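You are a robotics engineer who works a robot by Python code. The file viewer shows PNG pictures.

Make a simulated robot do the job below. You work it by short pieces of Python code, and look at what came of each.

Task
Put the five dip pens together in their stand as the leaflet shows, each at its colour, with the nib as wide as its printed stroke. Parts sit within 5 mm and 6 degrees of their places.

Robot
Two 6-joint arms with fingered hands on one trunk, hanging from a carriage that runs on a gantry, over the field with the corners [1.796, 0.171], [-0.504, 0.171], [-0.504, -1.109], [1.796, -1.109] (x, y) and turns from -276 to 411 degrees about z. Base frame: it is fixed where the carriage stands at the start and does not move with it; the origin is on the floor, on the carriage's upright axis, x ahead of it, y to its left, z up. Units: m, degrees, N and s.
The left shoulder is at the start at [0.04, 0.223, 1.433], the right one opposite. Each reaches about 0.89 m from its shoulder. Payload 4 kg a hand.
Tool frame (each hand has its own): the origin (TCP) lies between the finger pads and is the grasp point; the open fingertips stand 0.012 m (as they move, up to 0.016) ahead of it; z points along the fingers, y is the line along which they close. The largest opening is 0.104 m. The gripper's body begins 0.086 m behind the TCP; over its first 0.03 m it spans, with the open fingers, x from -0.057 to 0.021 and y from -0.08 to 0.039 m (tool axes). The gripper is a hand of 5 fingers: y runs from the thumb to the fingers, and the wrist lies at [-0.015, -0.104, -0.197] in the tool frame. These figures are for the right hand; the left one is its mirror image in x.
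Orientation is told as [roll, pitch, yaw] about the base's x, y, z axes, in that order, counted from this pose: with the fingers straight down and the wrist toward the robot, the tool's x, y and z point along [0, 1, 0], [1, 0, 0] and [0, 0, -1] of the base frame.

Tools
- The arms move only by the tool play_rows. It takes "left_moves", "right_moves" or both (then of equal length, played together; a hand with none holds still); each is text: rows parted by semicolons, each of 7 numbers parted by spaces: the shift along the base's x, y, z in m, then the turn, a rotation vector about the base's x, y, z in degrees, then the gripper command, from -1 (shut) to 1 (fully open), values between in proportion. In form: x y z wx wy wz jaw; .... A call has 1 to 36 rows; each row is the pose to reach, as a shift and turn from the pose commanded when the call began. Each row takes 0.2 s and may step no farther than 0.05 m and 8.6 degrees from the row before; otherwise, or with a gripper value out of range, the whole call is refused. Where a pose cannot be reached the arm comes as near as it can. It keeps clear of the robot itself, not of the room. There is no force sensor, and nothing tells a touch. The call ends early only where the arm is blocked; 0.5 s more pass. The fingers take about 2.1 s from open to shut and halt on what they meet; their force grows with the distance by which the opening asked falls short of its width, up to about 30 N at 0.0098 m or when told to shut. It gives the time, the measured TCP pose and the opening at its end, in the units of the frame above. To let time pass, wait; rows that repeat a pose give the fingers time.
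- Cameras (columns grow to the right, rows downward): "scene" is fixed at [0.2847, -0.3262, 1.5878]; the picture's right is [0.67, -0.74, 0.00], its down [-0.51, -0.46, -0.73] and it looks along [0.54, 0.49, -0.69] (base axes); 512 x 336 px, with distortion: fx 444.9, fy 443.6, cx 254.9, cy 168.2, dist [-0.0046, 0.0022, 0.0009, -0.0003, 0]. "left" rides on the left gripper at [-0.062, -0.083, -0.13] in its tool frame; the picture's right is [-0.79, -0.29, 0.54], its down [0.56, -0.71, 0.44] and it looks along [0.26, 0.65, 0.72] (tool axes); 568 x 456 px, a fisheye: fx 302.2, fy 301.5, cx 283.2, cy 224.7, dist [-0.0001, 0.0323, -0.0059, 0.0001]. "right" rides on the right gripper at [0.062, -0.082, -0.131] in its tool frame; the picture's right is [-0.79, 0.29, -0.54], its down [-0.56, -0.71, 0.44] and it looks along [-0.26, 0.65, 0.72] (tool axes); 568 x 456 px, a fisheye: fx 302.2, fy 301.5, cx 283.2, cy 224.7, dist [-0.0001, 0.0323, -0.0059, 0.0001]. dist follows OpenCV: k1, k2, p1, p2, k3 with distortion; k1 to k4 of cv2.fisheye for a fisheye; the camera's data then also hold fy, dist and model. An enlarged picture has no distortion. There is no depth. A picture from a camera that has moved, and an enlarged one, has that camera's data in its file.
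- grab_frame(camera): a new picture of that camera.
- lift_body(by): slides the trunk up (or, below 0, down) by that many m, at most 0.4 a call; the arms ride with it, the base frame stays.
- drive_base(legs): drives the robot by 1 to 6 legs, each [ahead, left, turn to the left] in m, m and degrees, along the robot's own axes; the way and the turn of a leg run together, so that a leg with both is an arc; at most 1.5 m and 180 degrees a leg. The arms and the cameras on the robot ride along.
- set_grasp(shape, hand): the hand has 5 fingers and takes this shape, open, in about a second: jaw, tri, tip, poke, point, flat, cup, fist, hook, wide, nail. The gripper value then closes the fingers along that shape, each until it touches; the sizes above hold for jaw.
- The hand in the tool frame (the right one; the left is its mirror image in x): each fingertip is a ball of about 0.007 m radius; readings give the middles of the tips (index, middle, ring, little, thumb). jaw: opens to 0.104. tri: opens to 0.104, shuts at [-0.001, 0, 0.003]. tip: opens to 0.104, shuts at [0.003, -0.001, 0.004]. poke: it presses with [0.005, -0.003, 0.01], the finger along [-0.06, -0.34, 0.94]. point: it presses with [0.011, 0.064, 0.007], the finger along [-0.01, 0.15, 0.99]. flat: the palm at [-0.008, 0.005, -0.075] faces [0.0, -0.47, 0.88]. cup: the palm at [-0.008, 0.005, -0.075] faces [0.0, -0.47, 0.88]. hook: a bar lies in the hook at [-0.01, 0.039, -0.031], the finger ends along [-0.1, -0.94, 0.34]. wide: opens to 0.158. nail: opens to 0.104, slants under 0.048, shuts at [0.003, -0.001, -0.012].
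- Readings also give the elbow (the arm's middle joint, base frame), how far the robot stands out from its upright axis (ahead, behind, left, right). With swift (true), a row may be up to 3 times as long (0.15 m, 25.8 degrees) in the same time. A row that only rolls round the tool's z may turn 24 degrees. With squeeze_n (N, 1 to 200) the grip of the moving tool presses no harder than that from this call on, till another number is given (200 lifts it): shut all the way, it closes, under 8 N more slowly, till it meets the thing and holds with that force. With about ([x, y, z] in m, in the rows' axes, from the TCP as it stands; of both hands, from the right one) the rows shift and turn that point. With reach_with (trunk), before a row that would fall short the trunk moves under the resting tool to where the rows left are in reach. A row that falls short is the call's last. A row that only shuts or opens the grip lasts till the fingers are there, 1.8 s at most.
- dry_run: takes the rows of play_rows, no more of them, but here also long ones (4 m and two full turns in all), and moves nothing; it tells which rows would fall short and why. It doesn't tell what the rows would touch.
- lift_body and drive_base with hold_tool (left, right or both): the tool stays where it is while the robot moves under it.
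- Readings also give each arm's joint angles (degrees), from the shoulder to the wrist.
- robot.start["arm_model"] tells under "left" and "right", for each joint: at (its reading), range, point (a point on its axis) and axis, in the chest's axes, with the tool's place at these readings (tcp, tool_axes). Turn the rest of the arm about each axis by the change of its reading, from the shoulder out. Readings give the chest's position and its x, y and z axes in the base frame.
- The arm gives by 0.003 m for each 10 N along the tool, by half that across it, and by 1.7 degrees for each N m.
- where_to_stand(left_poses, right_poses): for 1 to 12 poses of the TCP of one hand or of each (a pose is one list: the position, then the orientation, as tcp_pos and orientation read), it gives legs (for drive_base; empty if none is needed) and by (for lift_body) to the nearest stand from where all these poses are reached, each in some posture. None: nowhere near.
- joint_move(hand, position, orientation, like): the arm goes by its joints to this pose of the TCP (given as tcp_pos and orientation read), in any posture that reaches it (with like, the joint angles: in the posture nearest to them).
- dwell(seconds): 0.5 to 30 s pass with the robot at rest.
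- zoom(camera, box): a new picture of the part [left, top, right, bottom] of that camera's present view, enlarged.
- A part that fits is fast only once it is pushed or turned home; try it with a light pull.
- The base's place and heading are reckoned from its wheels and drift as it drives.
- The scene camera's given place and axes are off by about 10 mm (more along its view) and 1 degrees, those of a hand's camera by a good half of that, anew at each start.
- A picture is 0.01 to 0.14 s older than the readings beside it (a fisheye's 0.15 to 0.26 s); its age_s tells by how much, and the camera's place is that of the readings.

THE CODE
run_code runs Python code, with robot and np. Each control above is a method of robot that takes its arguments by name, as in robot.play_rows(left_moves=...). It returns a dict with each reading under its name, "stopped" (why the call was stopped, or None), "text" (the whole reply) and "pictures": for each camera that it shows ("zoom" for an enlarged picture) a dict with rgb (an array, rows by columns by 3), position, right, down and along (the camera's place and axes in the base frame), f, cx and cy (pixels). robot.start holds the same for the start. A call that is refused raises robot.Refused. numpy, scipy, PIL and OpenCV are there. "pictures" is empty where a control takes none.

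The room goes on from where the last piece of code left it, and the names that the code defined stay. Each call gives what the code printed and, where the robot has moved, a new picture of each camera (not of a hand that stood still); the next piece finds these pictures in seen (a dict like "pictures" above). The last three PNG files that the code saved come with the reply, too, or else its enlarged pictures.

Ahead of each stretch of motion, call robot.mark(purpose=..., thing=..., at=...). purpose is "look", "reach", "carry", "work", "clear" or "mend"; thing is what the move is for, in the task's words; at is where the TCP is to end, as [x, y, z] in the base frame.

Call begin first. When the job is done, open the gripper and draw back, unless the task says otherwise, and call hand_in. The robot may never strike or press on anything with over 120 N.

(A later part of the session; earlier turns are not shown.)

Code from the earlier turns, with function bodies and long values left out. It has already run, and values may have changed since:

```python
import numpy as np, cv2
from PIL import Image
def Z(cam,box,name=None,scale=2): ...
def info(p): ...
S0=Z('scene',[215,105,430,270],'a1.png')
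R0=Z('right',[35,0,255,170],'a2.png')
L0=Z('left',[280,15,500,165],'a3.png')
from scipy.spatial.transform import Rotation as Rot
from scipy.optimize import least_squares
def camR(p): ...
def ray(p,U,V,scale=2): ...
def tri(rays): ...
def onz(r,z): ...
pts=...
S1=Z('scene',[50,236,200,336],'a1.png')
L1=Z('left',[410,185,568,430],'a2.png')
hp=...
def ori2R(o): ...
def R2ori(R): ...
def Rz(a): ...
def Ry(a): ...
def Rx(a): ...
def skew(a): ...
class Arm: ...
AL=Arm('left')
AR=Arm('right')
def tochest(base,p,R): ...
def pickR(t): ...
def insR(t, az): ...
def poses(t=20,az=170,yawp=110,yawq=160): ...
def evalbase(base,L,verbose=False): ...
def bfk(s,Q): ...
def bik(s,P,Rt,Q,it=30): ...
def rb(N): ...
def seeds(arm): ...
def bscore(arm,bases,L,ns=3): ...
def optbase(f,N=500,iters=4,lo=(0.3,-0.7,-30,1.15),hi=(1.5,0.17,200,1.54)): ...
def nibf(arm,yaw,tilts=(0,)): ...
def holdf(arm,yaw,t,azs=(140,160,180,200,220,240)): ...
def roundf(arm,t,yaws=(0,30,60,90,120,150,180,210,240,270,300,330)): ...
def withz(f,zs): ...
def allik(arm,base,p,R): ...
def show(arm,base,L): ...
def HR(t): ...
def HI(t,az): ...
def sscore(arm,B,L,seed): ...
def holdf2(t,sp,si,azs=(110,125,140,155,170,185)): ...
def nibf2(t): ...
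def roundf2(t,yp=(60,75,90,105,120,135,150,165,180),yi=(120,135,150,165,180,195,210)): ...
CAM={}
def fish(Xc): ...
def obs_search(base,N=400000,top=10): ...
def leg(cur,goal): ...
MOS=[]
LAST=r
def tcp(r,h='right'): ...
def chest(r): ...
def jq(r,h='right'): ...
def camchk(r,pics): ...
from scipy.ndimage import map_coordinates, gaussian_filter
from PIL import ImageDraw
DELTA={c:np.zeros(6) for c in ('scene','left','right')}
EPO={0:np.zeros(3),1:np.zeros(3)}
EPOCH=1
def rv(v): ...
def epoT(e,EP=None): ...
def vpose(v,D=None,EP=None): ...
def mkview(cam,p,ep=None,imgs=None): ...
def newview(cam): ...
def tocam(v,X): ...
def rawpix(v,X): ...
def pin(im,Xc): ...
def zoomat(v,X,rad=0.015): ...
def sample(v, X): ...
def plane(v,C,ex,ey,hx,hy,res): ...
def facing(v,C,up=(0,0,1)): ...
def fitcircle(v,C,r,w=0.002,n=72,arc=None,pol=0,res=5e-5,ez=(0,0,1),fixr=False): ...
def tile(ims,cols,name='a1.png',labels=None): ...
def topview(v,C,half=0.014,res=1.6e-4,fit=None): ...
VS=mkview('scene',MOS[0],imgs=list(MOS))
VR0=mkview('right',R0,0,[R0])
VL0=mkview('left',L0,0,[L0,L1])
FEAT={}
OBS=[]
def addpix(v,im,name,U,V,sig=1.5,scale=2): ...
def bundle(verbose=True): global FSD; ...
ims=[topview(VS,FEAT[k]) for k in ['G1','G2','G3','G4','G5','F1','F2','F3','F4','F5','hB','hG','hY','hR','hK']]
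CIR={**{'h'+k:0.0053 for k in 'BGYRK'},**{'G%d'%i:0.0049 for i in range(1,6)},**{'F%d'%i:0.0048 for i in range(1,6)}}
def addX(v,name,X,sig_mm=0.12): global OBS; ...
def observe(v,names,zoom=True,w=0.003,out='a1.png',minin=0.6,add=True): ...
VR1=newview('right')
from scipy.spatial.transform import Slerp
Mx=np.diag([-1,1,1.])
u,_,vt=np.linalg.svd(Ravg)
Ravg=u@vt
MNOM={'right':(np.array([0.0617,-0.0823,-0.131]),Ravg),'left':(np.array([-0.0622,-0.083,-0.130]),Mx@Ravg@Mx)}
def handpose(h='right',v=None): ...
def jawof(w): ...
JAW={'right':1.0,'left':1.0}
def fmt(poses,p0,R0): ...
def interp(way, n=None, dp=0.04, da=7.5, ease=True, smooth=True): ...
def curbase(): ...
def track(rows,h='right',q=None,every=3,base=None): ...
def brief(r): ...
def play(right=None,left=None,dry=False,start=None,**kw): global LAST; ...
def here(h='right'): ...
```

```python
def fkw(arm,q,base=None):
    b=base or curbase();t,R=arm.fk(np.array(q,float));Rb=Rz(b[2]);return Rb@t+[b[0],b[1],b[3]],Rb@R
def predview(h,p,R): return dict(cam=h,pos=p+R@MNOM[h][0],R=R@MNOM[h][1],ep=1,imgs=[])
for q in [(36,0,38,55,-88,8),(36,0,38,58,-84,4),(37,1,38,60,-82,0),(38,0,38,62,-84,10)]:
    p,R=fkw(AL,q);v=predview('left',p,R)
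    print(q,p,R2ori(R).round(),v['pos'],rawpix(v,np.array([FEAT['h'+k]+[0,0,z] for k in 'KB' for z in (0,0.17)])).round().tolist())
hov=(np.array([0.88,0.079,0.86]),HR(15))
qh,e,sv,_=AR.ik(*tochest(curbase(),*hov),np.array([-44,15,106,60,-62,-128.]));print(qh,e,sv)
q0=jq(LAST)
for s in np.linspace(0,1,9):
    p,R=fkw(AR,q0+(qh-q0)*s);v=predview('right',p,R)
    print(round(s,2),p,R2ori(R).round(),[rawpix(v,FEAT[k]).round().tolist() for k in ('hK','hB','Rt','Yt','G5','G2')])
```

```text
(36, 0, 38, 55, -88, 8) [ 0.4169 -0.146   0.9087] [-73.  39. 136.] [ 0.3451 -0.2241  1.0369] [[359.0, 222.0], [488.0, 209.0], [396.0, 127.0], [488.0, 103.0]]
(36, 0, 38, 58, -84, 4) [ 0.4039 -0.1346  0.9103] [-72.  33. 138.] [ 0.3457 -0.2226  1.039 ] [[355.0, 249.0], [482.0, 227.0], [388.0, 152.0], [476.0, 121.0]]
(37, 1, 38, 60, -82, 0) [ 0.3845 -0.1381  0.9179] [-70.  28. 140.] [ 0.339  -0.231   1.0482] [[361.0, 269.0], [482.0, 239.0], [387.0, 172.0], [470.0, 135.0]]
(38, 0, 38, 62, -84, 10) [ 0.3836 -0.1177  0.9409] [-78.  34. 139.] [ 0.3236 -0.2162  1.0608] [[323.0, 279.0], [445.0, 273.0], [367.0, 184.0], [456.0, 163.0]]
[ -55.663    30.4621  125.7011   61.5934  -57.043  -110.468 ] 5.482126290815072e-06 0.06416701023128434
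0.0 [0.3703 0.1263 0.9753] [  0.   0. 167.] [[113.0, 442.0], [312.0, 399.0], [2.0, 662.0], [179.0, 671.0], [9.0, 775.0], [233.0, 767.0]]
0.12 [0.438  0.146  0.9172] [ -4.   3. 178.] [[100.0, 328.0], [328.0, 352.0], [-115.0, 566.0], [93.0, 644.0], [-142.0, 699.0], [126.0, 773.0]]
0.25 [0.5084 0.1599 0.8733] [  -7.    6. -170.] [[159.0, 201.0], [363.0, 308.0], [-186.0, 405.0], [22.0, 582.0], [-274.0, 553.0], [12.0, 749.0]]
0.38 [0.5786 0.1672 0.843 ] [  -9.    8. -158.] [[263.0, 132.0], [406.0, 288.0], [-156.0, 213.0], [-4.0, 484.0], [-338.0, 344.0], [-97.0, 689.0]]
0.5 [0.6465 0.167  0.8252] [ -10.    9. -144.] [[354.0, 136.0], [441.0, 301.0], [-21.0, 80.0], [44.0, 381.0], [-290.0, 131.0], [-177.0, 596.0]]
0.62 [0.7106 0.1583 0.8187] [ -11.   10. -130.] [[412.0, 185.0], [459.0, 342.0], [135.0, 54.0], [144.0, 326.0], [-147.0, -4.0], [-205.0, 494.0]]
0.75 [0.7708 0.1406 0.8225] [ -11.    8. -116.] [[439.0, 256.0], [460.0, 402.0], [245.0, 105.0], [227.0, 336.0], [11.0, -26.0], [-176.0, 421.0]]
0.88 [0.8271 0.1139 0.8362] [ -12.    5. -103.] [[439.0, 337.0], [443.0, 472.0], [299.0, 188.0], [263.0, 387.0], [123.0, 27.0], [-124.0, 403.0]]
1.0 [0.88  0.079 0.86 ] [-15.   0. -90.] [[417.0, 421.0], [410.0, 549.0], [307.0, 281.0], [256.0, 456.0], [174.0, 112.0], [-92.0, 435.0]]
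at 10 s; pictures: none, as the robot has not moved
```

```python
def jpath(arm,q0,q1,start,jaw1,n=8,end=None):
    # joint-space path as Cartesian waypoints, pinned to the real start (and end) pose
    W=[fkw(arm,q0+(np.array(q1)-q0)*s) for s in np.linspace(0,1,n+1)]
    end=end or W[-1];out=[]
    d0=start[0]-W[0][0];r0=Rot.from_matrix(start[1]@W[0][1].T).as_rotvec()
    d1=end[0]-W[-1][0];r1=Rot.from_matrix(end[1]@W[-1][1].T).as_rotvec()
    for s,(p,R) in zip(np.linspace(0,1,n+1),W):
        out.append((p+d0*(1-s)+d1*s,rv(r0*(1-s)+r1*s)@R,start[2]+(jaw1-start[2])*s))
    return out
WL=interp(jpath(AL,jq(LAST,'left'),(37,0,38,60,-84,4),here('left'),1.0))
WR=interp([here(),(np.array([0.55,0.165,0.96]),ori2R([-5,3,197]),jawof(0.04))],n=len(WL))
track(WL,'left');track(WR)
r=play(WR,WL,dry=True)
```

```text
2 [ 0.321 -0.368  0.983] [ 15.  14.  95.  26. -83.   6.] 0.0 0.102 elb [ 0.68 -0.45  1.12] w [ 0.37 -0.45  1.19]
   5 [ 0.334 -0.29   0.931] [ 23.   9.  75.  38. -83.   6.] 0.0 0.093 elb [ 0.65 -0.42  1.13] w [ 0.33 -0.42  1.12]
   8 [ 0.363 -0.2    0.915] [ 30.   4.  55.  50. -84.   5.] 0.0 0.059 elb [ 0.62 -0.38  1.15] w [ 0.31 -0.37  1.05]
   11 [ 0.395 -0.127  0.924] [ 37.  -0.  38.  60. -84.   4.] 0.0 0.029 elb [ 0.59 -0.35  1.18] w [ 0.32 -0.32  1.01]
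track left 12 rows: min sv 0.029 margin 23 err 0.0001 max dq 8
   2 [0.411 0.134 0.972] [ 14.  -9.  94.  -6. -71.  -8.] 0.0 0.101 elb [0.8  0.01 1.11] w [0.51 0.13 1.17]
   5 [0.461 0.145 0.968] [  7.  -5. 104.   2. -75. -17.] 0.0 0.097 elb [0.84 0.02 1.1 ] w [0.56 0.15 1.17]
   8 [0.51  0.156 0.964] [  0.   1. 112.  11. -78. -23.] 0.0 0.089 elb [0.89 0.05 1.09] w [0.61 0.17 1.17]
   11 [0.55  0.165 0.96 ] [ -5.   7. 117.  18. -79. -27.] 0.0 0.081 elb [0.93 0.08 1.09] w [0.64 0.19 1.16]
track right 12 rows: min sv 0.081 margin 12 err 0.0000 max dq 4
every row is in reach
left fingertips at the last pose, as now bent (base frame): [[0.359, -0.086, 0.902], [0.363, -0.096, 0.884], [0.363, -0.11, 0.868], [0.357, -0.137, 0.855], [0.434, -0.16, 0.954]]
right fingertips at the last pose, as now bent (base frame): [[0.498, 0.14, 0.953], [0.491, 0.159, 0.954], [0.548, 0.188, 1.017], [0.546, 0.203, 1.026], [0.607, 0.184, 0.961]]
at 10 s; pictures: scene
```

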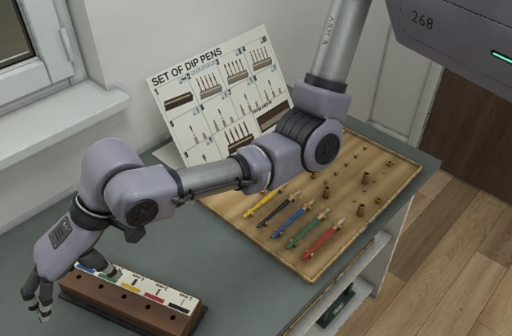

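```python
robot.mark(purpose='reach',thing='blue pen holder',at=[0.88,0.079,0.777])
r=play(WR,WL)
HN=['hK','hR','hY','hG','hB']
VR2=newview('right');observe(VR2,HN,w=0.008,out='a2.png')
VL1=newview('left');observe(VL1,HN,w=0.012,out='a3.png')
bundle()
for k in ['hB','hK','Bt','G3']: print(k,FEAT[k],FSD[k])
```

```text
t 13.1 stopped None tcp [0.5498, 0.1664, 0.959] [-5.1, 2.8, -163.3] w 0.0589 q [-5.5, 7.0, 0.0, 116.9, 18.3, -78.5, -27.2] chest z 1.4324
  ! left joints allow a turn about the tool's z of: [10.0, -50.0]
  ! right joints allow a turn about the tool's z of: [40.0, -70.0]
  off target mm [-1.44  0.37  1.11] deg [ 0.11  0.23 -0.26]
Traceback (most recent call last):
  File "code31", line 5, in <module>
    VR2=newview('right');observe(VR2,HN,w=0.008,out='a2.png')
                         ~~~~~~~^^^^^^^^^^^^^^^^^^^^^^^^^^^^^
  File "code27", line 12, in observe
    if zoom and zoomat(v,FEAT[k],0.02) is None: continue
                ~~~~~~^^^^^^^^^^^^^^^^
  File "code26", line 37, in zoomat
    assert np.abs(np.array(p['position'])-v['pos']).max()<3e-4,'camera moved'
           ^^^^^^^^^^^^^^^^^^^^^^^^^^^^^^^^^^^^^^^^^^^^^^^^^^^
AssertionError: camera moved
at 13 s; pictures: scene, right, left, 070_zoom.png
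```

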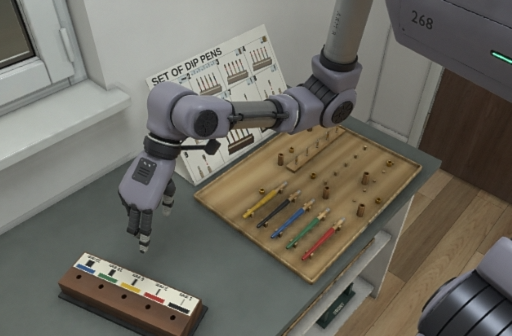

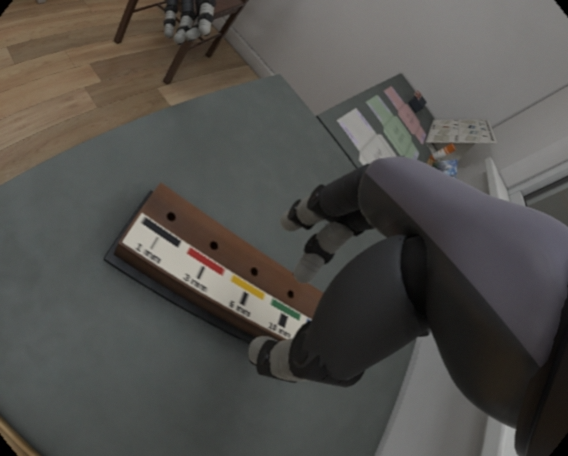

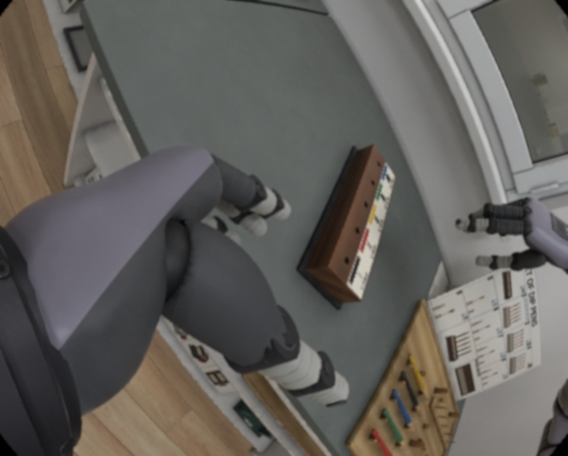

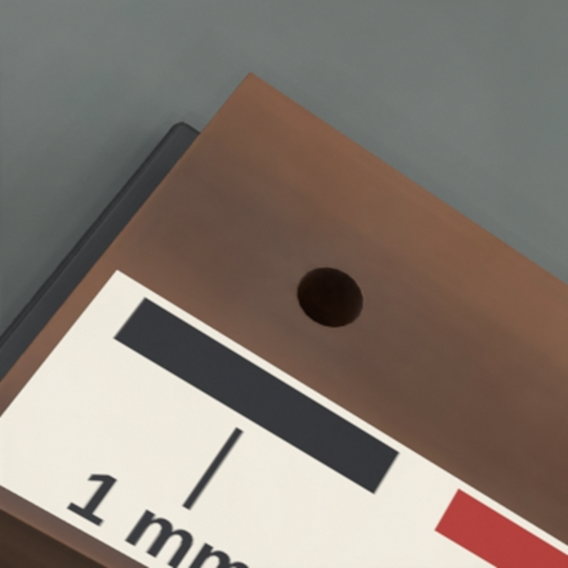

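```python
print(VR2['pos'],seen['right']['position'],newview('right')['pos'],newview('right')['pos'])
p,R=handpose();print(((p-WR[-1][0])*1e3).round(2),np.degrees(Rot.from_matrix(R@WR[-1][1].T).as_rotvec()).round(2))
import json,glob
for f in sorted(glob.glob('pics/*.json'))[-8:]:
    j=json.load(open(f));print(f,j.get('position'),j.get('along'),j.get('age_s'))
print(r['text'])
```

```text
[0.6425 0.1171 1.0899] [0.6429 0.1172 1.0898] [0.6428 0.1171 1.0898] [0.6428 0.1171 1.0898]
[-0.99  0.35  0.89] [ 0.07  0.18 -0.31]
pics/069_right.json [0.6425, 0.1171, 1.0899] [-0.6786, 0.1299, -0.723] 0.18
pics/070_zoom.json [0.6428, 0.1172, 1.0899] [-0.6784, 0.1299, -0.7232] 0.187
pics/071_left.json [0.3376, -0.2218, 1.0495] [0.1799, 0.6711, -0.7192] 0.234
pics/071_right.json [0.6429, 0.1172, 1.0898] [-0.6783, 0.13, -0.7233] 0.207
pics/071_scene.json [0.2847, -0.3262, 1.5878] [0.5359, 0.4897, -0.6877] 0.13
pics/072_right.json [0.6428, 0.1171, 1.0898] [-0.678, 0.1299, -0.7236] 0.209
pics/073_right.json [0.6428, 0.1171, 1.0898] [-0.678, 0.1299, -0.7236] 0.209
pics/074_right.json [0.6428, 0.1171, 1.0898] [-0.678, 0.1299, -0.7236] 0.209
clock: 13.1
left_tcp_pos: [0.3951, -0.1284, 0.9254]
left_orientation: [-73.7, 31.1, 137.6]
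left_gripper_width: 0.1037
left_shape: jaw
left_fingertips: [[-0.0116, 0.0582, 0.0025], [0.0101, 0.0588, 0.0046], [0.0308, 0.0591, -0.0008], [0.0555, 0.0554, -0.0175], [0.0, -0.0593, 0.0021]]
left_joint angles: [36.8, 0.1, 0.0, 38.4, 60.3, -84.3, 4.2]
left_elbow: [0.5918, -0.3492, 1.174]
right_tcp_pos: [0.5498, 0.1664, 0.959]
right_orientation: [-5.1, 2.8, -163.3]
right_gripper_width: 0.0589
right_shape: tri
right_fingertips: [[0.0111, 0.0555, 0.0037], [-0.0098, 0.027, 0.0038], [-0.0262, -0.0073, -0.0554], [-0.0419, -0.0093, -0.0619], [-0.0004, -0.0302, 0.0025]]
right_joint angles: [-5.5, 7.0, 0.0, 116.9, 18.3, -78.5, -27.2]
right_elbow: [0.9274, 0.0747, 1.0898]
left joints allow a turn about the tool's z of: [10.0, -50.0]
right joints allow a turn about the tool's z of: [40.0, -70.0]
trunk travel left (down, up): [-0.686, 0.114]
robot x, y, heading: [0.9056, -0.1925, 167.3]
stands out: [0.6, 0.094, 0.305, 0.353]
chest position: [0.9056, -0.1905, 1.4324]
chest axes: [[-0.9746, 0.2238, 0.0003], [-0.2238, -0.9746, 0.0002], [0.0003, 0.0001, 1.0]]
at 14 s; pictures: none, as the robot has not moved
```

```python
import re
def tips(h='right'):
    d=robot.dry_run(**{h+'_moves':'0 0 0 0 0 0 %.3f'%JAW[h]})
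    k=[k for k in d if k.startswith(h+' fingertips')][0]
    p,R=handpose(h);return (np.array(d[k])-p)@R
print(tips())
Image.fromarray(newview('right')['raw']).resize((1136,912),Image.LANCZOS).save('a1.png')
Z('scene',[100,150,220,260],'a2.png');
```

```text
[[ 0.0082  0.035   0.0054]
 [-0.0111  0.026   0.0056]
 [-0.027  -0.0084 -0.0546]
 [-0.0426 -0.0112 -0.0611]
 [-0.0008 -0.0294  0.0044]]
at 14 s; pictures: scene, right, a1.png, a2.png
```

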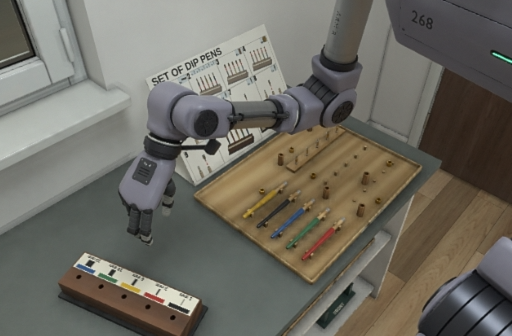

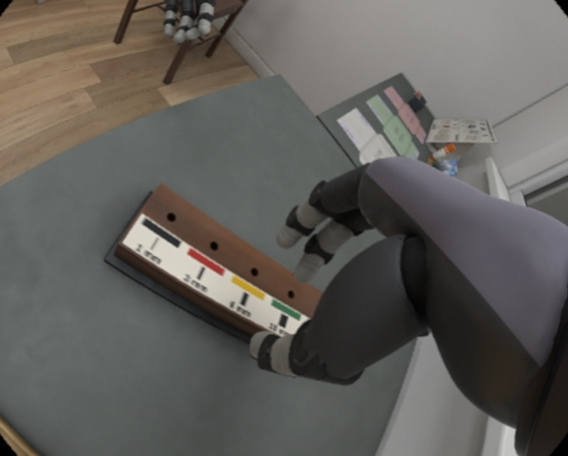

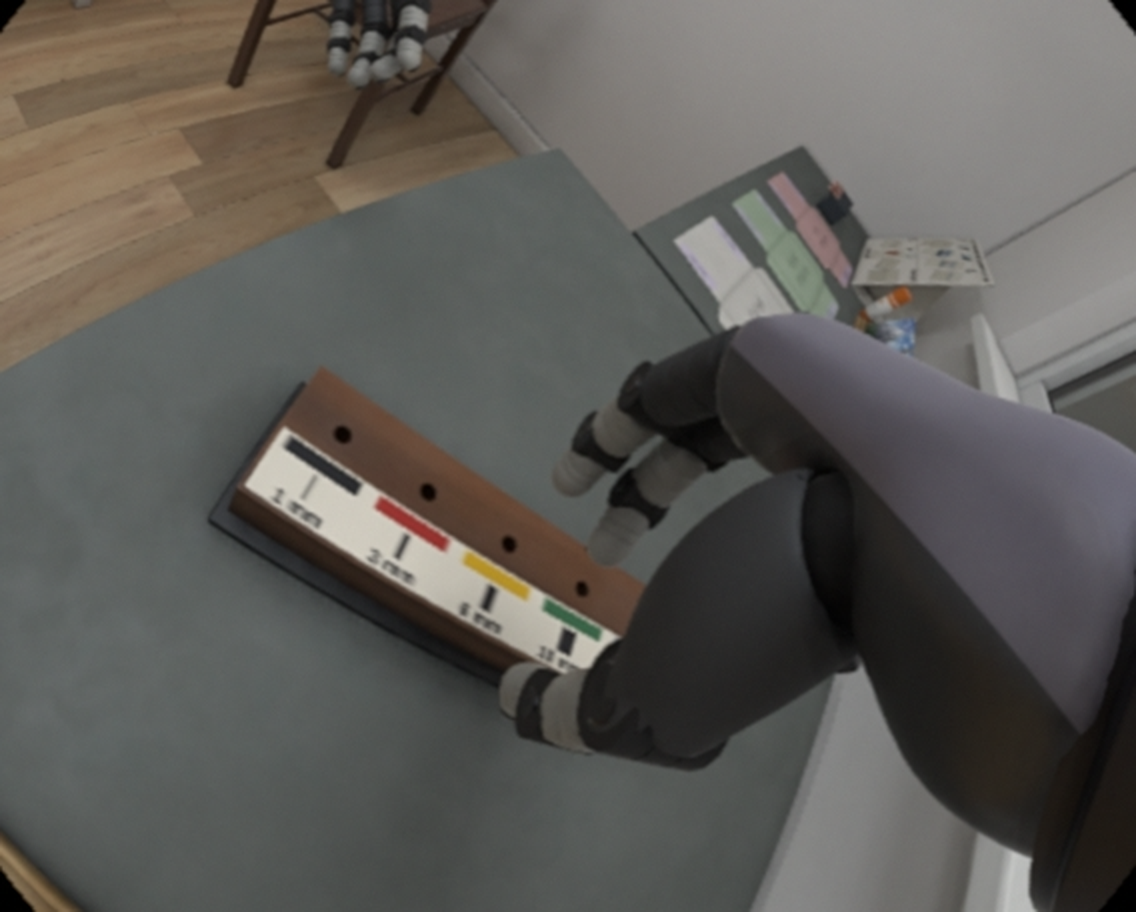

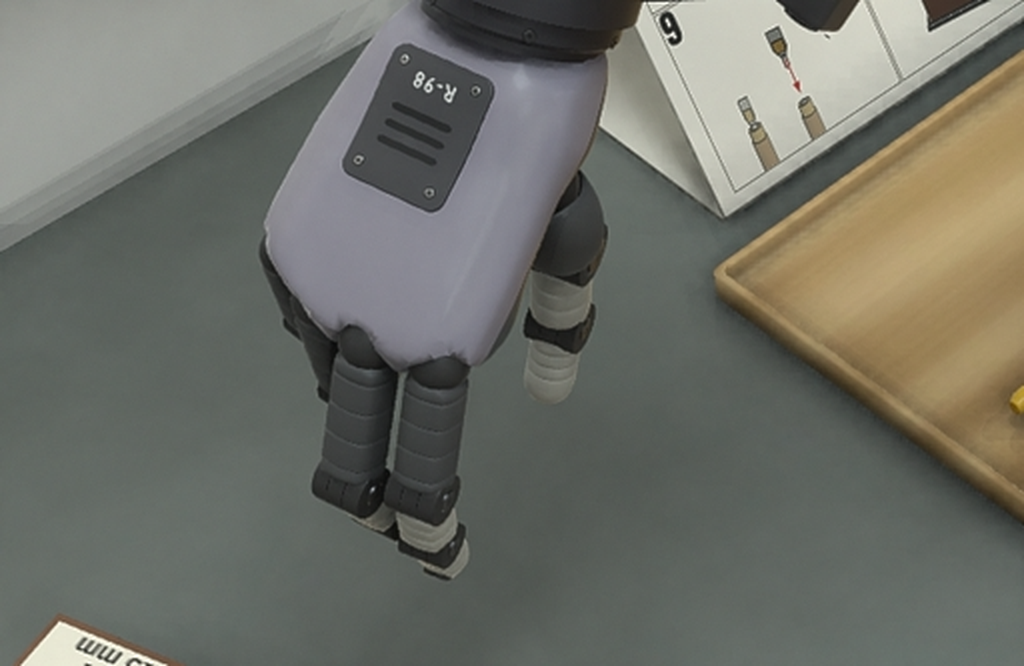

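```python
print(tips())
VR2=newview('right');observe(VR2,HN,w=0.008,out='a2.png')
VL1=newview('left');observe(VL1,HN,w=0.012,out='a3.png')
bundle()
for k in ['hB','hK','Bt','G3']: print(k,FEAT[k],FSD[k])
print(tips())
```

```text
[[ 0.0082  0.035   0.0054]
 [-0.0111  0.026   0.0056]
 [-0.027  -0.0084 -0.0546]
 [-0.0426 -0.0112 -0.0611]
 [-0.0008 -0.0294  0.0044]]
scene [-0.19 -0.58 -1.05] [ -3.2 -16.8  -3.7] sd [0.26 0.25 0.11] [3.9 4.9 3. ]
left [-0.42  0.39 -0.17] [-2.5 -9.8 -4.9] sd [0.22 0.19 0.16] [1.8 1.7 2.4]
right [0.49 0.65 0.09] [ 5.1 -7.4  1.2] sd [0.18 0.13 0.18] [1.2 1.3 1.4]
epoch 0 [-1.4 12. ] 0.01
mm per view [('r', 19, 0.76), ('l', 27, 0.52), ('s', 27, 0.44), ('r', 4, 0.08), ('r', 4, 0.09), ('l', 4, 0.08)]
worst [('G5', 0, 1.77), ('hG', 4, 0.14), ('Yh', 2, 1.59), ('G3', 0, 1.25), ('hY', 3, 0.11)]
hB [0.4092 0.2847 0.8147] [0.0009 0.0006 0.002 ]
hK [0.4852 0.0766 0.8148] [0.0013 0.0013 0.0016]
Bt [0.7748 0.0828 0.7846] [0.0013 0.002  0.002 ]
G3 [0.9725 0.0775 0.8037] [0.0015 0.0025 0.002 ]
[[ 0.0082  0.035   0.0054]
 [-0.0111  0.026   0.0056]
 [-0.027  -0.0084 -0.0546]
 [-0.0426 -0.0112 -0.0611]
 [-0.0008 -0.0294  0.0044]]
at 14 s; pictures: scene, a2.png, a3.png
```

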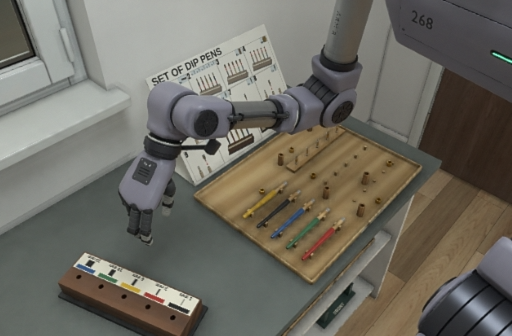

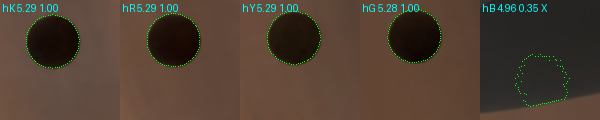

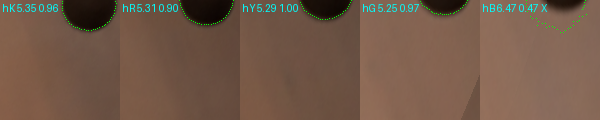

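```python
def sideplane(v,A,u):
    d=np.asarray(A)-vpose(v)[0];u=np.asarray(u,float)/np.linalg.norm(u)
    e=np.cross(d,u);e/=np.linalg.norm(e);return u,e
u0=(FEAT['Yh']-FEAT['Yt']+FEAT['Rh']-FEAT['Rt']);u0[2]=0;u0/=np.linalg.norm(u0);print(u0)
ims=[]
for k in 'BGY':
    A=FEAT[k+'t'];u,e=sideplane(VS,A,u0)
    im=plane(VS,A+u*0.08,u,e,0.09,0.014,1.5e-4).copy()
    for s in range(0,171,10):
        c=int((s*1e-3+0.01)/1.5e-4)
        if c<im.shape[1]: im[:(14 if s%50==0 else 6),c]=255
    ims.append(im)
tile(ims,1)
```

```text
[0.9998 0.0217 0.    ]
at 14 s; pictures: a1.png
```

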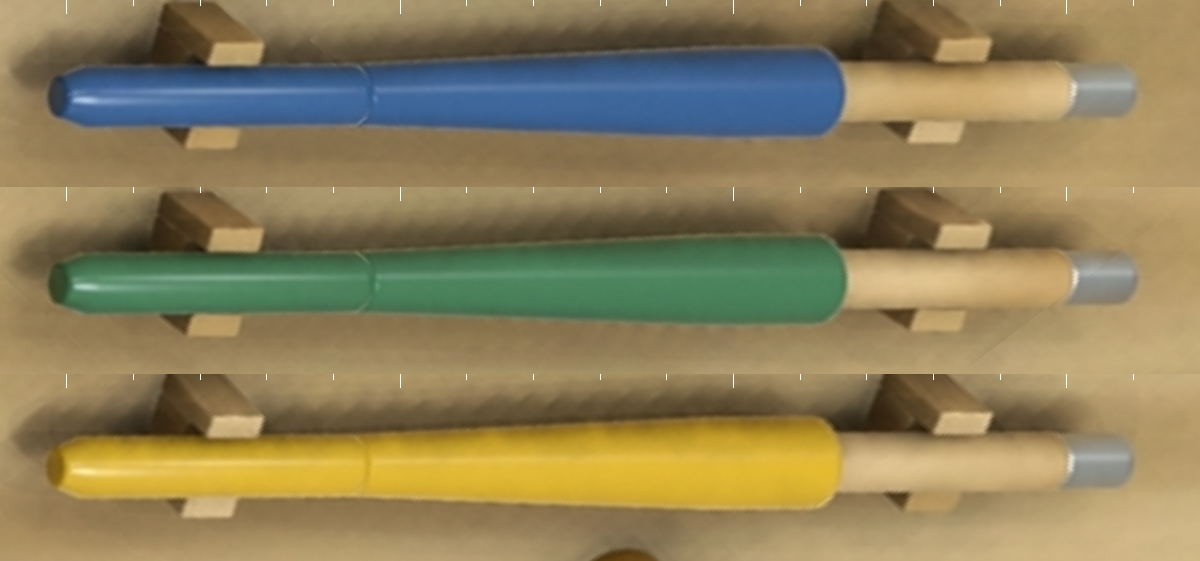

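```python
def contour(c,A,u,model):
    Q=[];N=[];tag=[]
    for it,m in enumerate(model):
        if m[0]=='sil':
            _,s0,s1,r0,r1=m[:5];n=max(2,int((s1-s0)/0.0012))
            for s,r in zip(np.linspace(s0,s1,n),np.linspace(r0,r1,n)):
                P=A+u*s;d=c-P;dp=d-(d@u)*u;L=np.linalg.norm(dp);a=dp/L;b=np.cross(u,a);co=r/L;si=np.sqrt(1-co*co)
                for sg in (m[5] if len(m)>5 else (1,-1)):
                    o=co*a+sg*si*b;Q.append(P+r*o);N.append(o);tag.append(it)
        else:
            _,s,r,arcs=m[:4];P=A+u*s;d=c-P;dp=d-(d@u)*u;a=dp/np.linalg.norm(dp);b=np.cross(u,a)
            for a0,a1 in arcs:
                for th in np.radians(np.arange(a0,a1+1e-6,9.)):
                    o=np.cos(th)*a+np.sin(th)*b;q=P+r*o;T=np.cross(u,o);n=np.cross(T,c-q);n/=np.linalg.norm(n)
                    if n@o<0:n=-n
                    Q.append(q);N.append(n);tag.append(it)
    return np.array(Q),np.array(N),np.array(tag)
def edges(v,Q,N,w,score=None):
    res=max(5e-5,w/60);ts=np.arange(-w-10*res,w+10*res,res)
    col,ok=sample(v,Q[:,None]+ts[None,:,None]*N[:,None])
    dist=np.linalg.norm(Q.mean(0)-vpose(v)[0]);sig=max(1.5,dist/2200/res*0.8)
    if score is not None: col=score(col)[...,None]
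    g=np.gradient(gaussian_filter(col,(0,sig,0),mode='nearest'),axis=1)
    m=np.linalg.norm(g,axis=2) if score is None else np.maximum(-g[...,0],0)
    m[:,:9]=0;m[:,-9:]=0
    k=m.argmax(1);i=np.arange(len(k));a,b,c_=m[i,k-1],m[i,k],m[i,np.minimum(k+1,len(ts)-1)]
    sub=np.clip(0.5*(a-c_)/np.minimum(a-2*b+c_,-1e-9),-.5,.5)
    st=b*sig*2.5
    return ts[k]+sub*res,st,ok.all(1)&(k>9)&(k<len(ts)-10)
def fitrev(vms,A,u,ws=(0.004,0.002,0.001,0.0006),pri=(0.02,0.02,0.02,0.3),s_ref=0.0,minst=8,dr=True,extra=None,verbose=True):
    # vms: list of (view, model[,score]); fits position (3) and tilt (2) of a round part about the point at s_ref
    A=np.array(A,float);u=np.array(u,float);u/=np.linalg.norm(u);P0=A+u*s_ref;u0=u.copy()
    e1=np.cross(u0,[0,1,0] if abs(u0[1])<0.8 else [1,0,0]);e1/=np.linalg.norm(e1);e2=np.cross(u0,e1)
    x=np.zeros(5+len(vms))
    def pose(x):
        uu=u0+x[3]*e1+x[4]*e2;uu/=np.linalg.norm(uu);return P0+x[:3]-uu*s_ref,uu
    for w in ws:
        A,u=pose(x);rows=[];dbg=[]
        for j,vm in enumerate(vms):
            v,model=vm[:2];c=vpose(v)[0];Q,N,tag=contour(c,A,u,model)
            t,st,ok=edges(v,Q+N*x[5+j],N,w,vm[2] if len(vm)>2 else None);ok&=st>minst
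            s=(Q-A)@u-s_ref
            J=np.zeros((len(Q),len(x)));J[:,:3]=N;Rr=Q-(A+u*s_ref)
            J[:,3]=(np.cross(np.cross(u,e1),Rr)*N).sum(1);J[:,4]=(np.cross(np.cross(u,e2),Rr)*N).sum(1);J[:,5+j]=1
            rows.append((J[ok],t[ok]));dbg.append((v,Q+N*x[5+j],N,t,ok,tag))
        J=np.concatenate([r[0] for r in rows]);t=np.concatenate([r[1] for r in rows]);sg=1e-4
        pr=np.r_[pri[:3],pri[3],pri[3],[1e-4 if dr else 1e-7]*len(vms)]
        ex=(lambda y:extra(*pose(y))) if extra else (lambda y:np.zeros(0))
        fs=max(1.2,w/4/sg)
        def f(dx):
            r=(J@dx-t)/sg;r=np.sign(r)*fs*np.sqrt(np.log1p((r/fs)**2))
            return np.r_[r*0.35,(x+dx)/pr,ex(x+dx)]
        s=least_squares(f,np.zeros(len(x)),x_scale=1e-3);x=x+s.x;e=J@s.x-t
    A,u=pose(x);sd=np.sqrt(np.diag(np.linalg.inv(s.jac.T@s.jac)))
    k=0;stat=[]
    for (Jr,tr),d in zip(rows,dbg):
        ee=e[k:k+len(tr)];k+=len(tr);stat.append('%s %d/%d'%(d[0]['cam'][0],(np.abs(ee)<2e-4).sum(),len(d[1])))
    if verbose: print('fit A',A,'u',u,'sd mm',(sd[:3]*1e3).round(2),'deg',np.degrees(sd[3:5]).round(2),'dr',(x[5:]*1e3).round(2),stat)
    return dict(A=A,u=u,dbg=dbg,sd=sd)
def overlay(v,C,up,hx,hy,res,fits=(),pts=None,horiz=False):
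    ex,ey,d=facing(v,C,up)
    if horiz: ex,ey=ey,-ex
    im=plane(v,C,ex,ey,hx,hy,res).copy();c=vpose(v)[0]
    def put(P,col):
        P=np.atleast_2d(P);r=P-c;q=c+r*((C-c)@d/(r@d))[:,None]-C
        i=((q@ex+hx)/res+.5).astype(int);j=((hy-q@ey)/res+.5).astype(int);ok=(i>=0)&(j>=0)&(i<im.shape[1])&(j<im.shape[0])
        im[j[ok],i[ok]]=col
    for f in fits:
        for vv,Q,N,t,ok,tag in f['dbg']:
            if vv is v: put(Q+N*t[:,None],(255,0,255));put(Q,(0,255,0))
    if pts is not None: put(pts,(0,255,255))
    return im
def PEN(s0=0.004,s1=0.112,tail=True,sh=True):
    m=[]
    if s0<0.044: m.append(('sil',s0,min(s1,0.044),0.0046,0.0046))
    rr=lambda s:0.0046+(s-0.045)/0.069*0.0022
    if s1>0.047: m.append(('sil',max(s0,0.047),s1,rr(max(s0,0.047)),rr(s1)))
    if tail: m.append(('cir',0.0,0.0033,[(-60,60)] if tail=='near' else [(120,240)]))
    if sh: m.append(('cir',0.114,0.0068,[(-63,63)]))
    return m
robot.mark(purpose='reach',thing='blue pen holder',at=[0.875,0.085,0.787])
WR=interp([here(),(np.array([0.68,0.15,0.92]),ori2R([-10,5,222]),jawof(0.034)),(np.array([0.79,0.115,0.885]),ori2R([-12,3,248]),jawof(0.030))])
track(WR)
r=play(WR)
```

```text
2 [0.632 0.156 0.935] [-20.  15. 125.  29. -73. -41.] 0.0 0.071 elb [1.02 0.1  1.11] w [0.72 0.19 1.14]
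   5 [0.723 0.136 0.906] [-37.  24. 129.  41. -62. -60.] 0.0 0.064 elb [1.11 0.14 1.16] w [0.8  0.19 1.11]
   8 [0.79  0.115 0.885] [-46.  29. 129.  50. -57. -79.] 0.0 0.063 elb [1.15 0.15 1.2 ] w [0.85 0.19 1.09]
track right 9 rows: min sv 0.063 margin 15 err 0.0000 max dq 8
t 16.4 stopped None tcp [0.7906, 0.1172, 0.8839] [-12.0, 3.1, -111.9] w 0.03 q [-46.7, 29.4, 0.0, 128.6, 50.4, -56.1, -79.2] chest z 1.4324
  ! right joints allow a turn about the tool's z of: [80.0, -60.0]
  off target mm [ 1.31  1.39 -1.49] deg [ 0.11  0.13 -0.13]
at 16 s; pictures: scene, right
```

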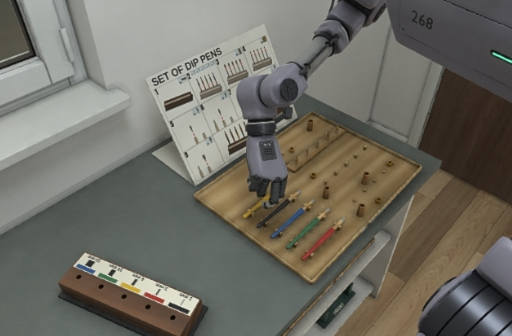

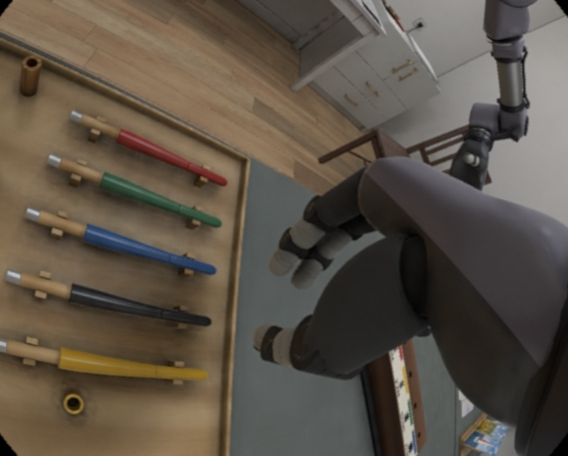

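```python
VR3=newview('right');print(tips())
observe(VR3,['G5','F2'],w=0.008,out='a2.png')
observe(VR3,['hK','hR','hY'],w=0.005,out='a3.png')
OBS=[o for o in OBS if o['name'] not in('Yh','Rh')]
bundle()
def penobs(v,k,zoom=True,ws=(0.005,0.003,0.0015,0.0008,0.0006),add=True,sig=0.15):
    A=FEAT[k+'t'];u=(FEAT[k+'s']-A) if k+'s' in FEAT else u0.copy();u[2]=0;u/=np.linalg.norm(u)
    if zoom:
        for s in (0.02,0.06,0.105): zoomat(v,A+u*s,0.03)
    m=PEN(tail=False)
    d=vpose(v)[0]-A
    m.append(('cir',0.0,0.0033,[(120,240)] if d@u<0 else [(-60,60)]))
    f=fitrev([(v,m)],A,u,ws=ws,s_ref=0.06,extra=lambda A_,u_:np.array([(A_[2]-A[2])/3e-4,u_[2]/1e-3]),verbose=False)
    if add: addX(v,k+'t',f['A'],sig);addX(v,k+'s',f['A']+f['u']*0.114,sig)
    return f,overlay(v,f['A']+f['u']*0.058,f['u'],0.065,0.011,2.5e-4,[f],horiz=True)
ims=[]
for k in 'RGBKY':
    ims.append(penobs(VS,k,zoom=False)[1]);ims.append(penobs(VR3,k)[1])
tile(ims,2)
bundle()
for k in ['hB','hK','Bt','Bs','G3']: print(k,FEAT[k],FSD[k])
```

```text
[[ 0.0062  0.0222  0.0031]
 [-0.0103  0.0222  0.0036]
 [-0.0272 -0.0066 -0.0568]
 [-0.0425 -0.0091 -0.0625]
 [-0.0004 -0.0228  0.0029]]
scene [-0.1  -0.36 -0.76] [  0.9 -12.7 -14.4] sd [0.19 0.16 0.12] [2.6 3.5 1.6]
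left [-0.38  0.3   0.09] [-7.2 -7.2 -6.7] sd [0.16 0.21 0.16] [1.4 1.1 2.3]
right [0.17 0.96 0.17] [ -0.6 -11.5  -0.9] sd [0.19 0.11 0.09] [0.8 1.4 1.1]
epoch 0 [0.1 1.7] -0.32
mm per view [('r', 17, 1.58), ('l', 25, 0.88), ('s', 25, 0.74), ('r', 4, 0.28), ('r', 4, 0.55), ('l', 4, 0.23), ('r', 3, 0.3)]
worst [('hG', 4, 0.81), ('hY', 4, 0.59), ('hG', 5, 0.42), ('hK', 4, 0.39), ('hK', 3, 0.39)]
scene [ 0.02 -0.39 -0.85] [  1.2 -10.1 -13.4] sd [0.16 0.14 0.1 ] [2.3 2.7 1.6]
left [-0.42 -0.04  0.31] [-5.9 -7.2 -6.2] sd [0.13 0.19 0.15] [1.3 1.  2. ]
right [0.47 0.91 0.24] [-1.4 -8.5 -0.2] sd [0.16 0.1  0.08] [0.7 1.3 0.9]
epoch 0 [-0.1  0.5] -0.29
mm per view [('r', 17, 1.39), ('l', 25, 0.94), ('s', 30, 0.35), ('r', 4, 0.35), ('r', 4, 0.74), ('l', 4, 0.31), ('r', 13, 0.17)]
worst [('hG', 4, 1.08), ('hY', 4, 0.9), ('Ys', 2, 1.02), ('hG', 5, 0.58), ('G5', 2, 0.74)]
hB [0.4098 0.283  0.8084] [0.0006 0.0003 0.0012]
hK [0.4856 0.0716 0.8091] [0.0009 0.0004 0.001 ]
Bt [0.7779 0.0765 0.7794] [0.0006 0.0009 0.0011]
Bs [0.8929 0.0779 0.7788] [0.0005 0.0012 0.0011]
G3 [0.9778 0.0694 0.8001] [0.0013 0.0016 0.0018]
at 16 s; pictures: scene, a2.png, a3.png, a1.png
```

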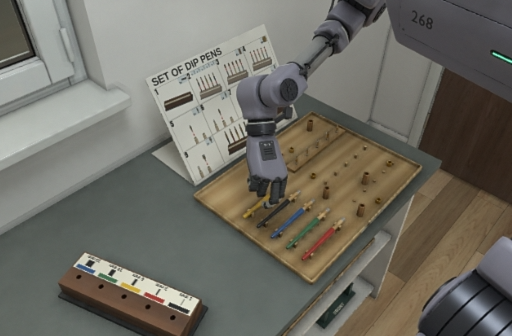

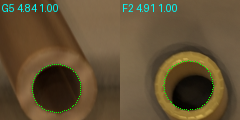

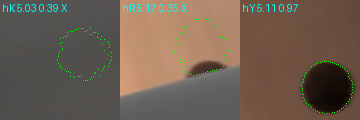

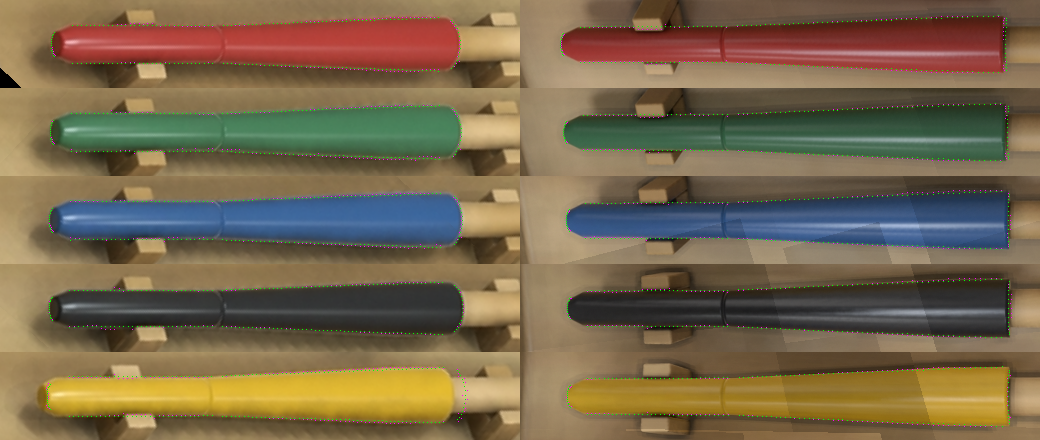

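```python
def vpose(v,D=None,EP=None,corr=None):
    d=(D or DELTA)[v['cam']]
    R=v['R']@rv(d[:3]);t=v['pos']+v['R']@d[3:]
    if v['cam']!='scene':
        Re,te=epoT(v['ep'],EP);R=Re@R;t=Re@t+te
    c=v.get('corr') if corr is None else corr
    if c is not None: R=rv(c[:3])@R;t=t+c[3:]
    return t,R
def sample(v,X,per=None):
    # colour at world points X; one enlargement per row (per=1) or, where one holds all, for the whole patch
    Xc=tocam(v,X);sh=Xc.shape[:-1];Xc=Xc.reshape(-1,3)
    out=np.zeros((len(Xc),3),np.float32);best=np.full(len(Xc),-1.)
    for im in v['imgs']:
        uv=pin(im,Xc);H,W=im['rgb'].shape[:2]
        ok=(uv[:,0]>1)&(uv[:,0]<W-2)&(uv[:,1]>1)&(uv[:,1]<H-2)&(Xc[:,2]>0)
        if per: ok=np.repeat(ok.reshape(sh).all(1),sh[1])
        sc=im['f']*(1+0.15*ok.mean()+(0.35 if ok.all() else 0))
        ok&=sc>best
        if not ok.any(): continue
        if 'fl' not in im: im['fl']=[im['rgb'][...,c].astype(np.float32) for c in range(3)]
        for c in range(3): out[ok,c]=map_coordinates(im['fl'][c],[uv[ok,1],uv[ok,0]],order=1)
        best[ok]=sc
    return out.reshape(*sh,3),(best>0).reshape(sh)
def edges(v,Q,N,w,score=None):
    res=max(5e-5,w/60);ts=np.arange(-w-10*res,w+10*res,res)
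    col,ok=sample(v,Q[:,None]+ts[None,:,None]*N[:,None],per=1)
    dist=np.linalg.norm(Q.mean(0)-vpose(v)[0]);sig=max(1.5,dist/2200/res*0.8)
    if score is not None: col=score(col)[...,None]
    g=np.gradient(gaussian_filter(col,(0,sig,0),mode='nearest'),axis=1)
    m=np.linalg.norm(g,axis=2) if score is None else np.maximum(-g[...,0],0)
    m[:,:9]=0;m[:,-9:]=0
    k=m.argmax(1);i=np.arange(len(k));a,b,c_=m[i,k-1],m[i,k],m[i,np.minimum(k+1,len(ts)-1)]
    sub=np.clip(0.5*(a-c_)/np.minimum(a-2*b+c_,-1e-9),-.5,.5)
    return ts[k]+sub*res,b*sig*2.5,ok.all(1)&(k>9)&(k<len(ts)-10)
CONS=[]   # extra constraints on features: functions of FEAT-like dict
def bundle(verbose=True,sp=0.0007,sr=0.13):
    global FSD,BVIEWS
    cams=list(DELTA);eps=[e for e in EPO if e!=1]
    names=sorted({o['name'] for o in OBS});ni={n:i for i,n in enumerate(names)}
    views=[];vi=[]
    for o in OBS:
        for j,v in enumerate(views):
            if v is o['v']: break
        else: views.append(o['v']);j=len(views)-1
        vi.append(j)
    vi=np.array(vi);fi=np.array([ni[o['name']] for o in OBS]);Dd=np.array([o['d'] for o in OBS]);sg=np.array([o['sig'] for o in OBS])
    E1=np.cross(Dd,[0,1,0]);E1/=np.linalg.norm(E1,axis=1)[:,None];E2=np.cross(Dd,E1)
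    x0=np.concatenate([DELTA[c] for c in cams]+[EPO[e] for e in eps]+[v.get('corr',np.zeros(6)) for v in views]+[FEAT[n] for n in names])
    n1=18+3*len(eps);nc=n1+6*len(views);F0=x0[nc:].copy()
    pri=np.r_[[0.02]*3,[0.015]*3,[0.01]*3,[0.005]*3,[0.01]*3,[0.005]*3,[0.02,0.02,0.02]*len(eps),np.concatenate([[1e-6]*6 if v['cam']=='scene' else [np.radians(sr)]*3+[sp]*3 for v in views])]
    def unpack(x):
        D={c:x[6*i:6*i+6] for i,c in enumerate(cams)};EP={1:np.zeros(3)}
        for i,e in enumerate(eps): EP[e]=x[18+3*i:21+3*i]
        return D,EP,x[n1:nc].reshape(-1,6),x[nc:].reshape(-1,3)
    def res(x):
        D,EP,C,F=unpack(x);ps=[vpose(v,D,EP,c) for v,c in zip(views,C)]
        T=np.array([p[0] for p in ps])[vi];R=np.array([p[1] for p in ps])[vi]
        Xc=np.einsum('nji,nj->ni',R,F[fi]-T);Xc/=np.linalg.norm(Xc,axis=1)[:,None]
        r=np.r_[(Xc*E1).sum(1)/sg,(Xc*E2).sum(1)/sg];r=np.sign(r)*2*np.sqrt(np.log1p((r/2)**2)+0.02*r*r/4)
        Fd={n:F[i] for n,i in ni.items()}
        return np.concatenate([r,x[:nc]/pri,(x[nc:]-F0)/0.2]+[np.atleast_1d(c(Fd)) for c in CONS])
    s=least_squares(res,x0,x_scale=1e-3,max_nfev=40)
    D,EP,C,F=unpack(s.x)
    for c in cams: DELTA[c]=D[c].copy()
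    for e in eps: EPO[e]=EP[e].copy()
    for v,c in zip(views,C): v['corr']=c.copy()
    for n in names: FEAT[n]=F[ni[n]].copy()
    sd=np.sqrt(np.diag(np.linalg.inv(s.jac.T@s.jac)))
    for o in OBS:
        Xc=tocam(o['v'],FEAT[o['name']]);o['mm']=np.linalg.norm(np.cross(Xc,o['d']))*1e3;o['err']=o['mm']*1e-3/np.linalg.norm(Xc)/o['sig']
    if verbose:
        for i,c in enumerate(cams): print(c,np.degrees(DELTA[c][:3]).round(2),(DELTA[c][3:]*1e3).round(1),'sd',np.degrees(sd[6*i:6*i+3]).round(2),(sd[6*i+3:6*i+6]*1e3).round(1))
        for e_ in eps: print('epoch',e_,(EPO[e_][:2]*1e3).round(1),round(np.degrees(EPO[e_][2]),2))
        for j,v in enumerate(views):
            if verbose==2 or j>=len(views)-3: print(' view',j,v['cam'],int((vi==j).sum()),'rms %.2f'%np.sqrt(np.mean([o['mm']**2 for o in OBS if o['v'] is v])),np.degrees(v['corr'][:3]).round(2),(v['corr'][3:]*1e3).round(1))
        print('worst',[(o['name'],int(vi[i]),round(float(o['mm']),2)) for i,o in sorted(enumerate(OBS),key=lambda a:-a[1]['err'])[:5]])
    FSD={n:sd[nc+3*ni[n]:nc+3*ni[n]+3] for n in names};BVIEWS=views
def samez(names,s=1e-4): return lambda F:(lambda z:(z-z.mean())/s)(np.array([F[n][2] for n in names]))
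CONS=[samez(HN),samez(['G%d'%i for i in range(1,6)],1.5e-4),samez(['F%d'%i for i in range(1,6)],3e-4),samez([k+e for k in 'RGBKY' for e in 'ts'],4e-4)]
def penobs(v,k,zoom=True,ws=(0.005,0.003,0.0015,0.0008),add=True,sig=0.2):
    A=FEAT[k+'t'];u=(FEAT[k+'s']-A);u[2]=0;u/=np.linalg.norm(u)
    if zoom:
        for s in (0.02,0.06,0.105): zoomat(v,A+u*s,0.03)
    c=vpose(v)[0]
    f=fitrev([(v,PEN(tail=False,sh=False))],A,u,ws=ws,s_ref=0.06,extra=lambda A_,u_:np.array([(A_[2]-A[2])/3e-4,u_[2]/1e-3,(A_-A)@u/2e-4]),verbose=False)
    ends=[]
    for s,r_,arc in ((0.0,0.0032,[(135,225)] if (c-A)@u<0 else [(-45,45)]),(0.114,0.0068,[(-45,45)] if (c-A)@u<0.114 else [(-45,45)])):
        for w in (0.005,0.0015):
            Q,N,tag=contour(c,f['A'],f['u'],[('cir',s,r_,arc)]);t,st,ok=edges(v,Q,N,w)
            if ok.sum()>3: s+=np.median((t/(N@f['u']))[ok])
        ends.append(s);f['dbg'].append((v,Q,N,t,ok,tag))
    if add: addX(v,k+'t',f['A']+f['u']*ends[0],sig);addX(v,k+'s',f['A']+f['u']*ends[1],sig)
    f['ends']=ends
    return f,overlay(v,f['A']+f['u']*0.058,f['u'],0.065,0.011,2.5e-4,[f],horiz=True)
bundle(0)
ims=[]
for k in 'RGBKY':
    for v in (VS,VR3):
        f,im=penobs(v,k,zoom=False);ims.append(im);print(k,v['cam'],np.round(np.array(f['ends'])*1e3,2))
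tile(ims,2)
observe(VL1,HN,w=0.004,out='a3.png')
bundle(2)
for k in HN+['Bt','Bs','Yt','Ys','Rt','Rs','G3','F3']: print(k,FEAT[k],FSD[k])
```

```text
R scene [  3.49 114.22]
R right [ -0.09 114.33]
G scene [  3.3  114.09]
G right [ -0.14 114.73]
B scene [  3.18 113.95]
B right [ -0.05 114.26]
K scene [  3.41 113.99]
K right [ -0.05 114.1 ]
Y scene [  0.39 111.83]
Y right [ -0.34 113.18]
scene [ 0.83 -0.43 -0.95] [  0.2   2.5 -10.3] sd [0.13 0.2  0.15] [3.4 2.7 3.6]
left [ 0.09 -0.06  0.19] [-5.2 -2.  -5.5] sd [0.17 0.18 0.2 ] [2.  2.  2.4]
right [0.86 0.64 0.62] [ 1.  -3.9 -0.8] sd [0.17 0.16 0.17] [1.5 1.4 1.6]
epoch 0 [2.4 2.6] 0.03
 view 0 right 17 rms 0.79 [-0.01 -0.   -0.01] [-0.2  0.2  0. ]
 view 1 left 25 rms 0.77 [-0.   -0.02  0.05] [ 0.2 -0.2  0. ]
 view 2 scene 30 rms 0.70 [ 0. -0.  0.] [-0. -0.  0.]
 view 3 right 4 rms 0.05 [ 0.09  0.05 -0.15] [-0.2  0.4  0. ]
 view 4 right 4 rms 0.08 [-0.03 -0.11  0.14] [ 0.  -0.2 -1.1]
 view 5 right 13 rms 0.16 [-0.09 -0.01  0.01] [0.2 0.1 1.1]
 view 6 left 5 rms 0.26 [ 0.04  0.03 -0.03] [ 0.1 -0.3 -0.1]
worst [('Rt', 2, 2.17), ('Gt', 2, 1.95), ('Bt', 2, 1.65), ('Kt', 2, 1.35), ('hG', 6, 0.5)]
hK [0.4872 0.073  0.808 ] [0.0016 0.0012 0.0019]
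hR [0.4682 0.1257 0.808 ] [0.0015 0.0011 0.0019]
hY [0.4493 0.1784 0.8079] [0.0014 0.0011 0.0019]
hG [0.4303 0.2311 0.8079] [0.0013 0.0011 0.0019]
hB [0.4114 0.2838 0.8079] [0.0013 0.0012 0.0019]
Bt [0.7786 0.0792 0.7835] [0.0014 0.0015 0.0019]
Bs [0.8919 0.0806 0.7828] [0.0016 0.0017 0.0019]
Yt [0.7777 0.1682 0.7834] [0.0012 0.0013 0.0019]
Ys [0.8906 0.1702 0.783 ] [0.0014 0.0016 0.0019]
Rt [ 0.7796 -0.0102  0.7835] [0.0017 0.0018 0.0019]
Rs [ 0.8933 -0.0092  0.7827] [0.0017 0.002  0.0019]
G3 [0.9779 0.0728 0.8029] [0.0018 0.002  0.0019]
F3 [1.0141 0.1415 0.7805] [0.0019 0.0021 0.0019]
at 16 s; pictures: a1.png, a3.png
```

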